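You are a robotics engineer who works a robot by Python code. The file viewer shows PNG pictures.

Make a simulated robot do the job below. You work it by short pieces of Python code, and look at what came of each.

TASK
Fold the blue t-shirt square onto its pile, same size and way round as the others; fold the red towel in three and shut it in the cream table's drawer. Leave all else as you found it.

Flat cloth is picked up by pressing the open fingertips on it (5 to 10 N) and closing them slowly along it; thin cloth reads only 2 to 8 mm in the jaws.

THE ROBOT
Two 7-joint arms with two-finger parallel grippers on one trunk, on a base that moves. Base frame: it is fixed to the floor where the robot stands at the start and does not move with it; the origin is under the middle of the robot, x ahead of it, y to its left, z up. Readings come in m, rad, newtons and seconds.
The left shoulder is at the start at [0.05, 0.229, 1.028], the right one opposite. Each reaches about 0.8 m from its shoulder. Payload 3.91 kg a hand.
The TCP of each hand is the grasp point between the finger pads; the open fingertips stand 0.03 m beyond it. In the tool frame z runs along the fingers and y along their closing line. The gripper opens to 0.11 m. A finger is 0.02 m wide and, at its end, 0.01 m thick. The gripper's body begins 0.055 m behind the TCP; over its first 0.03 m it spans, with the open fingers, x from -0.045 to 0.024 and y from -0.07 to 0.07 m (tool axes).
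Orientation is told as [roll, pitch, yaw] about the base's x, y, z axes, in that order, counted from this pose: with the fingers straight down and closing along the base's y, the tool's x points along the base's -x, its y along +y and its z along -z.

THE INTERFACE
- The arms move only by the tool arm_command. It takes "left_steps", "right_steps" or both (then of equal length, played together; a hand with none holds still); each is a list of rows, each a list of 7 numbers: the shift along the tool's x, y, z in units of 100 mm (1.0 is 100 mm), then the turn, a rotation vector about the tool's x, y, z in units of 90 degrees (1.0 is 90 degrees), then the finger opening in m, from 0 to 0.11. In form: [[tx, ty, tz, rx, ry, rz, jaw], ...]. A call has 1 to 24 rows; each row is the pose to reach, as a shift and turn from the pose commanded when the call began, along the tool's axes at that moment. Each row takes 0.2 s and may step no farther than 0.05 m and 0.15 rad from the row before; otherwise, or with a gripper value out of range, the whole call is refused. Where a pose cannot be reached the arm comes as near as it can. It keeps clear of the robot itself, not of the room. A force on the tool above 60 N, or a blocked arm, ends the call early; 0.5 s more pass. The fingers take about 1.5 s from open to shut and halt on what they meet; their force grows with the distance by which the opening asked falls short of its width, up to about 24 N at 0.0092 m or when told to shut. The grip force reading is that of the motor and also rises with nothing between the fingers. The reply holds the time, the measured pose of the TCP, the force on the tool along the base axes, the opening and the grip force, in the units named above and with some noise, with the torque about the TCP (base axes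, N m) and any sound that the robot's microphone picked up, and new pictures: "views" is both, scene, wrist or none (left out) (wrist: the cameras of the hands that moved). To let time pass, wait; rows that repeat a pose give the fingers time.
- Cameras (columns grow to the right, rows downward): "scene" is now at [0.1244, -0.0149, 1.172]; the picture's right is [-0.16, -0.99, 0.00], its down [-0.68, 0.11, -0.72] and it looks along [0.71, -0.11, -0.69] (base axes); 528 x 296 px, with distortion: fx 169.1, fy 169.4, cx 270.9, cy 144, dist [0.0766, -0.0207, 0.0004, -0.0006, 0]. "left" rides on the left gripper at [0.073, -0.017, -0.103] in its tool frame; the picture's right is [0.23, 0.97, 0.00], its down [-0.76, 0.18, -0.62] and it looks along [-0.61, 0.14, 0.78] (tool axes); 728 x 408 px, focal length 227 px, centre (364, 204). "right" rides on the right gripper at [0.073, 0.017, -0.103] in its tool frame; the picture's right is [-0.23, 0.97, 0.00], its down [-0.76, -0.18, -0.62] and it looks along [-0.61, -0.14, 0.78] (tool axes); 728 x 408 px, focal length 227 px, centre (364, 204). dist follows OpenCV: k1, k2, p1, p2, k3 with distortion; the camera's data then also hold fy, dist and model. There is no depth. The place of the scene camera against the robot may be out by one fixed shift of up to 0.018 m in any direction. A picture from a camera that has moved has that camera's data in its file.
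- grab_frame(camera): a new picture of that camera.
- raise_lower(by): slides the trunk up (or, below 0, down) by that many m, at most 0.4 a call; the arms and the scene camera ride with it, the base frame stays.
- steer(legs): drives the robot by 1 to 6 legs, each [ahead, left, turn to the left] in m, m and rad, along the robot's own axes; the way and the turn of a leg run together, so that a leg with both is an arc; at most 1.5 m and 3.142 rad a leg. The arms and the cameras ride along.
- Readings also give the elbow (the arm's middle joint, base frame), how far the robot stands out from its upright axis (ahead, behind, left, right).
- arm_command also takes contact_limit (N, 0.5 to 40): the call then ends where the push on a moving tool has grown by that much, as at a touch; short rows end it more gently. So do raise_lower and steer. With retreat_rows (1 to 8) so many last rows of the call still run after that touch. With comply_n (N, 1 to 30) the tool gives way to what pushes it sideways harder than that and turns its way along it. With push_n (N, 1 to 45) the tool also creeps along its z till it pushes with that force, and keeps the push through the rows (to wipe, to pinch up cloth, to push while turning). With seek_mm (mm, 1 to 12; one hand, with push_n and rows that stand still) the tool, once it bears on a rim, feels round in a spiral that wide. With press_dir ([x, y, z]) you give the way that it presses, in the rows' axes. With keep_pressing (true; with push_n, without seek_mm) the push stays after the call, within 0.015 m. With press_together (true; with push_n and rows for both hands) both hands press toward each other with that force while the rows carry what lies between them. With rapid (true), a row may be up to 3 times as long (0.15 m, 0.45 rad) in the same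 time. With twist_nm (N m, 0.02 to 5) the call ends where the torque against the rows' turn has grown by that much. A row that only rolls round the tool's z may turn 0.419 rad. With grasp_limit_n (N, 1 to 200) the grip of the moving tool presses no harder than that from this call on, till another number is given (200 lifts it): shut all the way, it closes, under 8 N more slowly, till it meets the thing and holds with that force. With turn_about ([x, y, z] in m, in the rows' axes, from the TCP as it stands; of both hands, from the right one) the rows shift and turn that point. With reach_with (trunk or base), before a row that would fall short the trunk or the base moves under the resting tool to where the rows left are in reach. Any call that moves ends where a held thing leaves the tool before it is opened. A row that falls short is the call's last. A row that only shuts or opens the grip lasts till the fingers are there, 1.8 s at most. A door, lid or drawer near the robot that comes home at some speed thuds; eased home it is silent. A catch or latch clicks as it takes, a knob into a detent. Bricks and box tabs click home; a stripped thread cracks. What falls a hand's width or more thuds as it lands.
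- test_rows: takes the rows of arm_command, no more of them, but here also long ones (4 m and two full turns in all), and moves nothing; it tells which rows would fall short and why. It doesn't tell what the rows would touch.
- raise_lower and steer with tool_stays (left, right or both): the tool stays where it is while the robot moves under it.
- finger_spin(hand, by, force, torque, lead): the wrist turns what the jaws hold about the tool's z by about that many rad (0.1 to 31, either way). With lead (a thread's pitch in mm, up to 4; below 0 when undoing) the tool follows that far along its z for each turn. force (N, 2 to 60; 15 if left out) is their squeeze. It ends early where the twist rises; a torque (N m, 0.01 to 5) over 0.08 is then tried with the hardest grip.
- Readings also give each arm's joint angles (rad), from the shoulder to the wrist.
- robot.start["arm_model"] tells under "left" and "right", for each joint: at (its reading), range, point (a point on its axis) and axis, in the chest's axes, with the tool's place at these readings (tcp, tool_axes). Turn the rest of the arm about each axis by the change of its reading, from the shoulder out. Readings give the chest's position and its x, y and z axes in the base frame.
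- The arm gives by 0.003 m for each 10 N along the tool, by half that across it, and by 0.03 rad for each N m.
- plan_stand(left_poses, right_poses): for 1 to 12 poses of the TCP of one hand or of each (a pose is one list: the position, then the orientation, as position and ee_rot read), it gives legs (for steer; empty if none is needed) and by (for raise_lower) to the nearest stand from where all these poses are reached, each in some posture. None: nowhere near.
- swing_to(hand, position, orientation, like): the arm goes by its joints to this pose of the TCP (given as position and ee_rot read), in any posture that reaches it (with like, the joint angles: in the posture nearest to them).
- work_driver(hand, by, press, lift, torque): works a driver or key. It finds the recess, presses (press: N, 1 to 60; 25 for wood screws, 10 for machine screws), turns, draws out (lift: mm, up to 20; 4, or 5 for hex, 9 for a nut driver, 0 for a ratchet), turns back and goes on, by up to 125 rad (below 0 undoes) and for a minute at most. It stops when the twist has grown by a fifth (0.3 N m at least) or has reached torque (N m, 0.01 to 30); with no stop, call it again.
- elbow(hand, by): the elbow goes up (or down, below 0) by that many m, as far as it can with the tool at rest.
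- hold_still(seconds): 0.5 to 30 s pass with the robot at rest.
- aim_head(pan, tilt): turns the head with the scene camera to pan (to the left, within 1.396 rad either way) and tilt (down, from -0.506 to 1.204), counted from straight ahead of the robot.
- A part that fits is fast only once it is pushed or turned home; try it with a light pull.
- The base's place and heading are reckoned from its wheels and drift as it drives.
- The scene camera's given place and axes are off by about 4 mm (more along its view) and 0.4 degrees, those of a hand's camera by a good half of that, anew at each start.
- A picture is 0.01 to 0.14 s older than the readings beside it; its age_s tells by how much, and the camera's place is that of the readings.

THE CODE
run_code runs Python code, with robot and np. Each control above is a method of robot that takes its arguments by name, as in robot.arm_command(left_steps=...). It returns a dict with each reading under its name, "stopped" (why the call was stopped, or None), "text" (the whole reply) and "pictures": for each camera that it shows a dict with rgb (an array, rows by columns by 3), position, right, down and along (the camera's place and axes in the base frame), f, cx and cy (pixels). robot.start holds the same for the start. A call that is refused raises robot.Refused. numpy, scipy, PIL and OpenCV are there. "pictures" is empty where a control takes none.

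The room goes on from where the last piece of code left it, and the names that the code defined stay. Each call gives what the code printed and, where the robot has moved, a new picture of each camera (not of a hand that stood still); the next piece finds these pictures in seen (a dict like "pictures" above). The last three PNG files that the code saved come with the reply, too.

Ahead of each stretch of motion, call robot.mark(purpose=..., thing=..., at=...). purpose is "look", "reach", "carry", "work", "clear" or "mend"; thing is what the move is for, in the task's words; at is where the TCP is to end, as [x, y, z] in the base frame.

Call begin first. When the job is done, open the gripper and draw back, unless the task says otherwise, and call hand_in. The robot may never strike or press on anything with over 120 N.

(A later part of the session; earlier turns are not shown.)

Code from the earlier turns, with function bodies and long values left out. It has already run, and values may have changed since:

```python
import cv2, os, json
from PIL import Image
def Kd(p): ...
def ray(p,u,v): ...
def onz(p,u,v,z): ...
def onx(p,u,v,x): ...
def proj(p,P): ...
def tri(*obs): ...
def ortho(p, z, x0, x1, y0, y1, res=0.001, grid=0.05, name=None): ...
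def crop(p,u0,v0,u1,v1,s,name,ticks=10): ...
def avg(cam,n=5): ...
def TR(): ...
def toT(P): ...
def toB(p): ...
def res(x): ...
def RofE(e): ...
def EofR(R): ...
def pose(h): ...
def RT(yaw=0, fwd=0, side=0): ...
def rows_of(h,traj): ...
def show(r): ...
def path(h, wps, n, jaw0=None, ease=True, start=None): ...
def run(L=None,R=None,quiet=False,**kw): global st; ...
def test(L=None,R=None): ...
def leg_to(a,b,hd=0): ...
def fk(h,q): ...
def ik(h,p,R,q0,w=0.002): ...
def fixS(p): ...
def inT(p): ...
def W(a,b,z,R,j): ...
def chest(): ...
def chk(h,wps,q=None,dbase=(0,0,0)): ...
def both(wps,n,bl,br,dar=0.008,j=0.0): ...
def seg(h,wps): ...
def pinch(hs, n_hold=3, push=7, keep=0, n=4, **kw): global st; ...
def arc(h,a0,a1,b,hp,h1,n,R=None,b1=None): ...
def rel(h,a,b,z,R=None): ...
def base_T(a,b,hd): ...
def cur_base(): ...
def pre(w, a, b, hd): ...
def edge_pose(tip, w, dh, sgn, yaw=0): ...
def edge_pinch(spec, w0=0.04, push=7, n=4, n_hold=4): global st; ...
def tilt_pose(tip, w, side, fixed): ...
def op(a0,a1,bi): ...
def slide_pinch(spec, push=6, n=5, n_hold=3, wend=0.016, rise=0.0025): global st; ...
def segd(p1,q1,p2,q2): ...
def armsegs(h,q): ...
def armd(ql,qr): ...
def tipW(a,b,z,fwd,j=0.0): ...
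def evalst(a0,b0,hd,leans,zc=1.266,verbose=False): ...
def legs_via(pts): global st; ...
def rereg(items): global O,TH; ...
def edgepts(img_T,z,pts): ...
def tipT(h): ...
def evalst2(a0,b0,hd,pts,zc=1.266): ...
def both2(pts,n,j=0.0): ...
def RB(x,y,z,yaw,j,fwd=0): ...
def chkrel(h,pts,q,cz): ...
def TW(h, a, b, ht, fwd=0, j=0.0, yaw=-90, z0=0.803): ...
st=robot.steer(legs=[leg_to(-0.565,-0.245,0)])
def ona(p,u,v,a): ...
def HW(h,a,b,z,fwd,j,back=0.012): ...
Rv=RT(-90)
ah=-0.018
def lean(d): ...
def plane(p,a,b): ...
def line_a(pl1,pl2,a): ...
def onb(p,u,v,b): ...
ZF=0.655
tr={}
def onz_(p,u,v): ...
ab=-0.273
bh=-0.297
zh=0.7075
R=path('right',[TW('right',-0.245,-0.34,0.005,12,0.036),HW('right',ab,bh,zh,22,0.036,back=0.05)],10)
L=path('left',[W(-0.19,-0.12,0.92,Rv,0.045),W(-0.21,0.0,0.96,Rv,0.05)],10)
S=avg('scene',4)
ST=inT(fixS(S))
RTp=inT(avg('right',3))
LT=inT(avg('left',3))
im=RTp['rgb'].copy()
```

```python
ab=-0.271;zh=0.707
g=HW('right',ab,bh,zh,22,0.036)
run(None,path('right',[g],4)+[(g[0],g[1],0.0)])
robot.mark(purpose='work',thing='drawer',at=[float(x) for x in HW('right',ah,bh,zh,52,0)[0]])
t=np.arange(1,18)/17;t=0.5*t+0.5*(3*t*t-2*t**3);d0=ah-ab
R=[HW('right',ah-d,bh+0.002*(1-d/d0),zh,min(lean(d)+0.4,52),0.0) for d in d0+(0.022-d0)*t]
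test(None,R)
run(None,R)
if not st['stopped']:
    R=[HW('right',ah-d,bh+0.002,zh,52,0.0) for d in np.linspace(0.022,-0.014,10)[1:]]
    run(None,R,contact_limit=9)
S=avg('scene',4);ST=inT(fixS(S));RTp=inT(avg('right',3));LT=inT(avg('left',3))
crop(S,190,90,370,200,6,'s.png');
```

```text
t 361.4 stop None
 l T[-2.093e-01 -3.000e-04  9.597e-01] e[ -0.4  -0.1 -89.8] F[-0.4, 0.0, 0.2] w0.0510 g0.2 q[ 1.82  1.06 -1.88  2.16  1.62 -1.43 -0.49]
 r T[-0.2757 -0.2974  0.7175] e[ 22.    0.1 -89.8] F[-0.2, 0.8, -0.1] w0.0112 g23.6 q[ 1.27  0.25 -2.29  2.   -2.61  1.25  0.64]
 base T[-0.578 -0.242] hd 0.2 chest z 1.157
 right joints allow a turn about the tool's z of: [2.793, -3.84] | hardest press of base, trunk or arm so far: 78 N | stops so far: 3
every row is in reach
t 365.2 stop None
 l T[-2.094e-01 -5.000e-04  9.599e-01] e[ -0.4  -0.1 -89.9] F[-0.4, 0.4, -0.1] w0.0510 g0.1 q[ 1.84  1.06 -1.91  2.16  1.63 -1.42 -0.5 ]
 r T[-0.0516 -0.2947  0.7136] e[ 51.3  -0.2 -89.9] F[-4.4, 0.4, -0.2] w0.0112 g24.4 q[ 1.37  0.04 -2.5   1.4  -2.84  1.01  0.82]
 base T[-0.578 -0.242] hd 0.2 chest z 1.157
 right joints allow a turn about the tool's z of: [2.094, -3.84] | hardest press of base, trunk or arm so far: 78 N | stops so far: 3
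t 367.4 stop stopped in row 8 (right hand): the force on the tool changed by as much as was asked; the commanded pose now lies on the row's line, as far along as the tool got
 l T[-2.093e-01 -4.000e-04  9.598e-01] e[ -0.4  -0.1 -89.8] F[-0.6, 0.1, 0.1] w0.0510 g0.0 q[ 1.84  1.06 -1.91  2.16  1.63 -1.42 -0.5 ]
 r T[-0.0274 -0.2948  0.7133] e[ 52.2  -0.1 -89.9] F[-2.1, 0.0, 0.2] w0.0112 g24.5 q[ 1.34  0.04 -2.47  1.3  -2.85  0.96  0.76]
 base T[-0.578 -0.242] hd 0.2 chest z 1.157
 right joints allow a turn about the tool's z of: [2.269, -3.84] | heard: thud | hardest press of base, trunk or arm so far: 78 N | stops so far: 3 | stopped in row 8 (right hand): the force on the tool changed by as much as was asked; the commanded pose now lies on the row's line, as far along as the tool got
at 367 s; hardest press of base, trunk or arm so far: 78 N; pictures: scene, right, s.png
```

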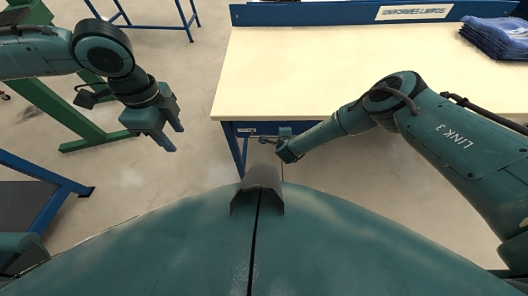

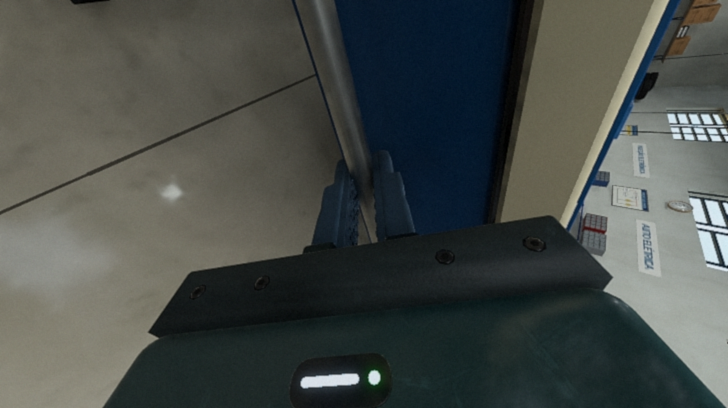

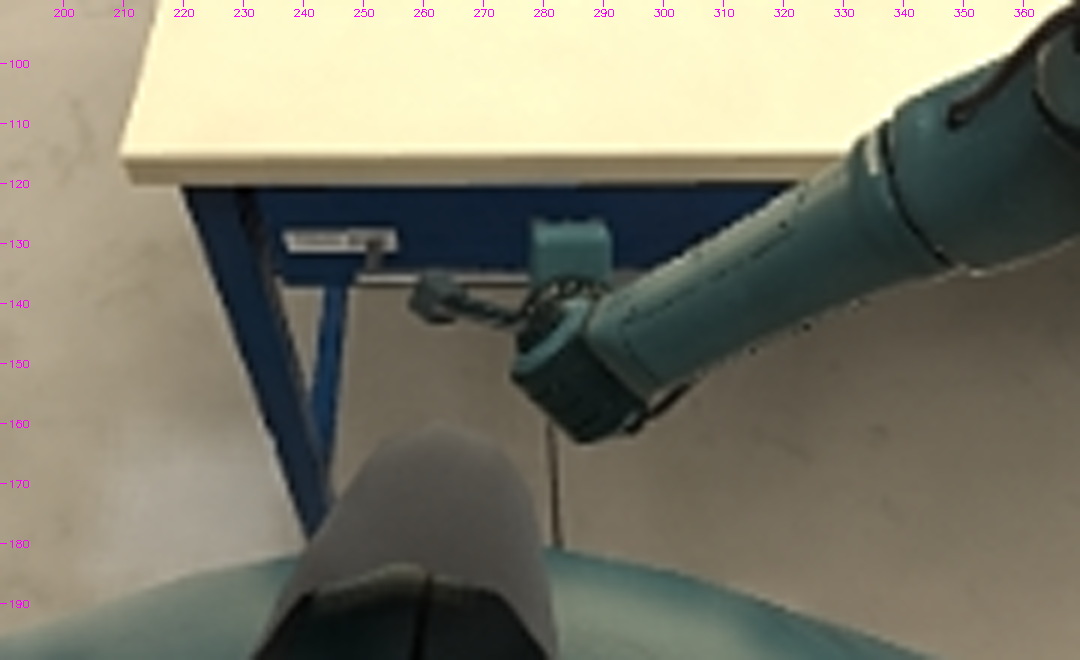

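```python
p0,R0=pose('right')
end=W(-0.22,-0.44,0.93,RT(-90,15),0.05)
robot.mark(purpose='clear',thing='drawer',at=[float(x) for x in end[0]])
R=[(p0,R0,0.034)];run(None,R,quiet=True)
R=path('right',[(p0-0.05*R0[:,2],R0,0.036),end],12)
test(None,R);run(None,R)
S=avg('scene',8);ST=inT(fixS(S));RTp=inT(avg('right',4));LT=inT(avg('left',3))
print('bar ends',onz(ST,248.7,136,0.707).round(3))
crop(S,190,90,370,200,6,'s.png');crop(S,430,0,528,80,10,'p.png');crop(RTp,560,240,728,408,5,'r.png',20);
```

```text
every row is in reach
t 371.2 stop None
 l T[-2.092e-01 -2.000e-04  9.597e-01] e[ -0.4  -0.1 -89.8] F[-0.5, 0.4, 0.1] w0.0510 g0.1 q[ 1.85  1.05 -1.92  2.16  1.63 -1.41 -0.5 ]
 r T[-0.2197 -0.4394  0.931 ] e[ 15.1  -0.3 -89.6] F[0.1, 0.0, -0.1] w0.0496 g0.0 q[ 1.93  0.96 -2.14  2.38 -1.91  1.2  -0.11]
 base T[-0.578 -0.242] hd 0.2 chest z 1.157
 right joints allow a turn about the tool's z of: [3.142, -2.967] | hardest press of base, trunk or arm so far: 78 N | stops so far: 3
bar ends [-0.028 -0.148  0.707]
at 371 s; hardest press of base, trunk or arm so far: 78 N; pictures: scene, right, s.png, p.png, r.png
```

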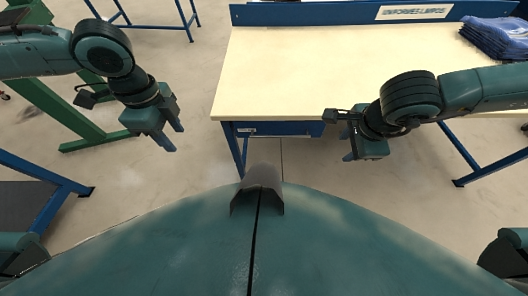

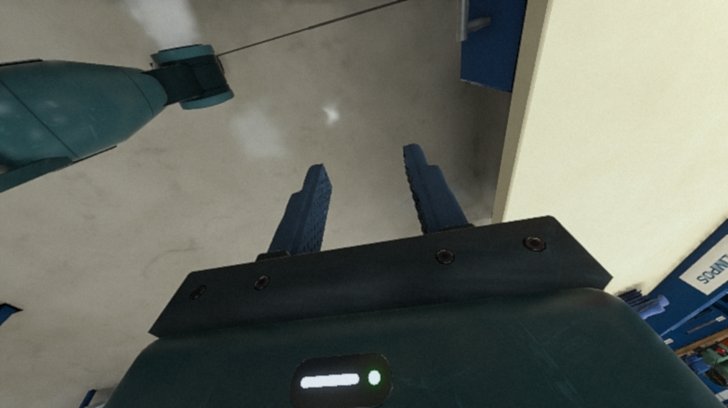

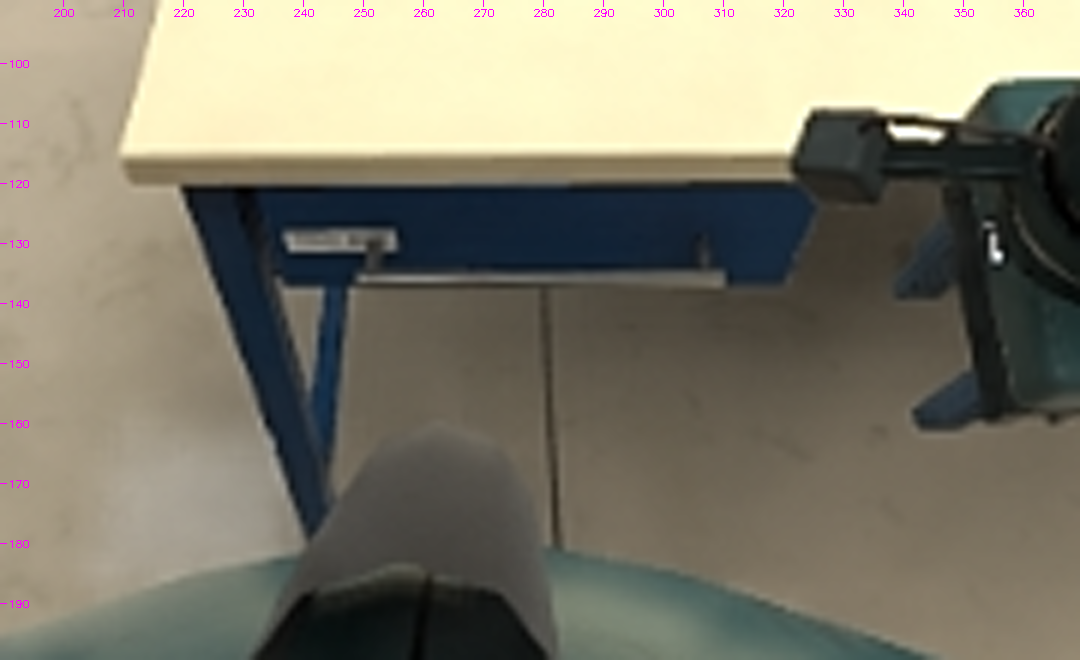

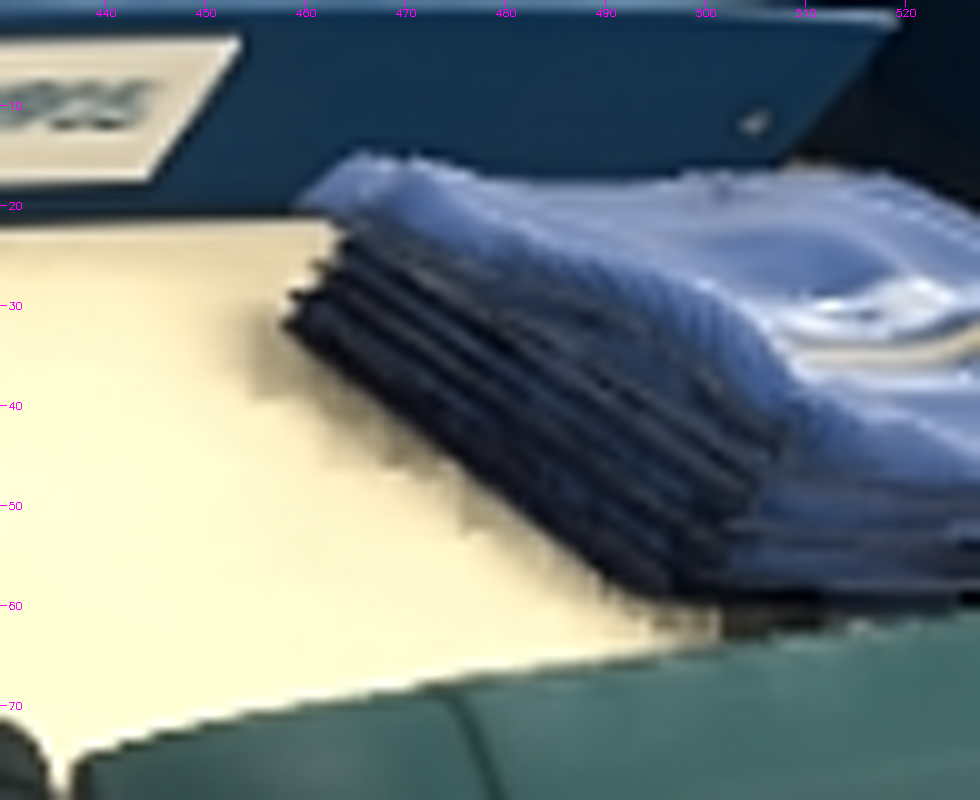

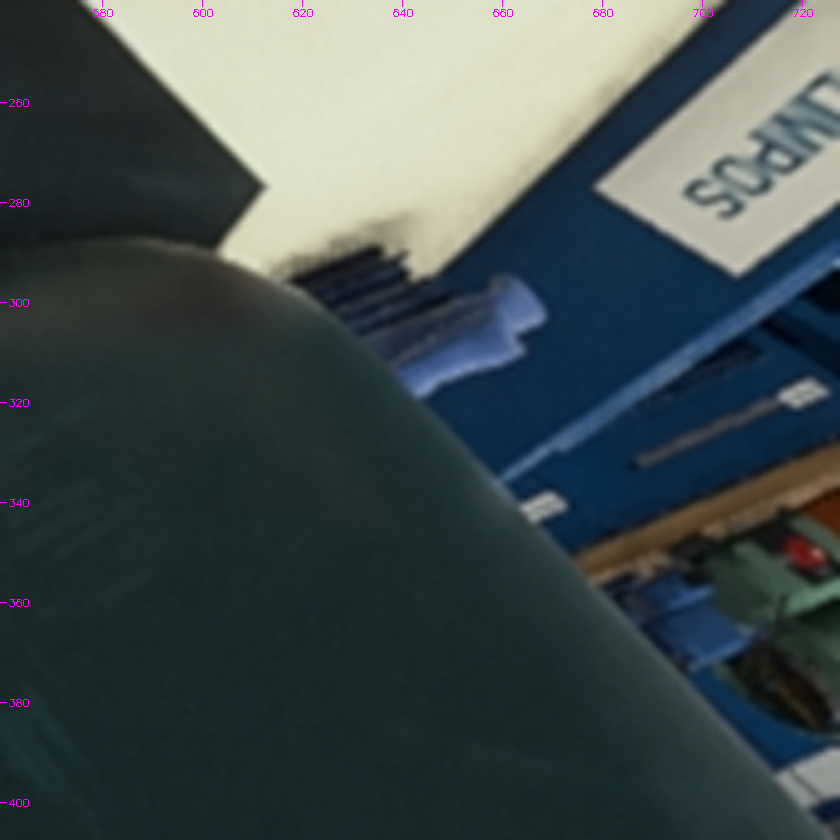

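Request:
hand_in()

```text
Handed in.
```

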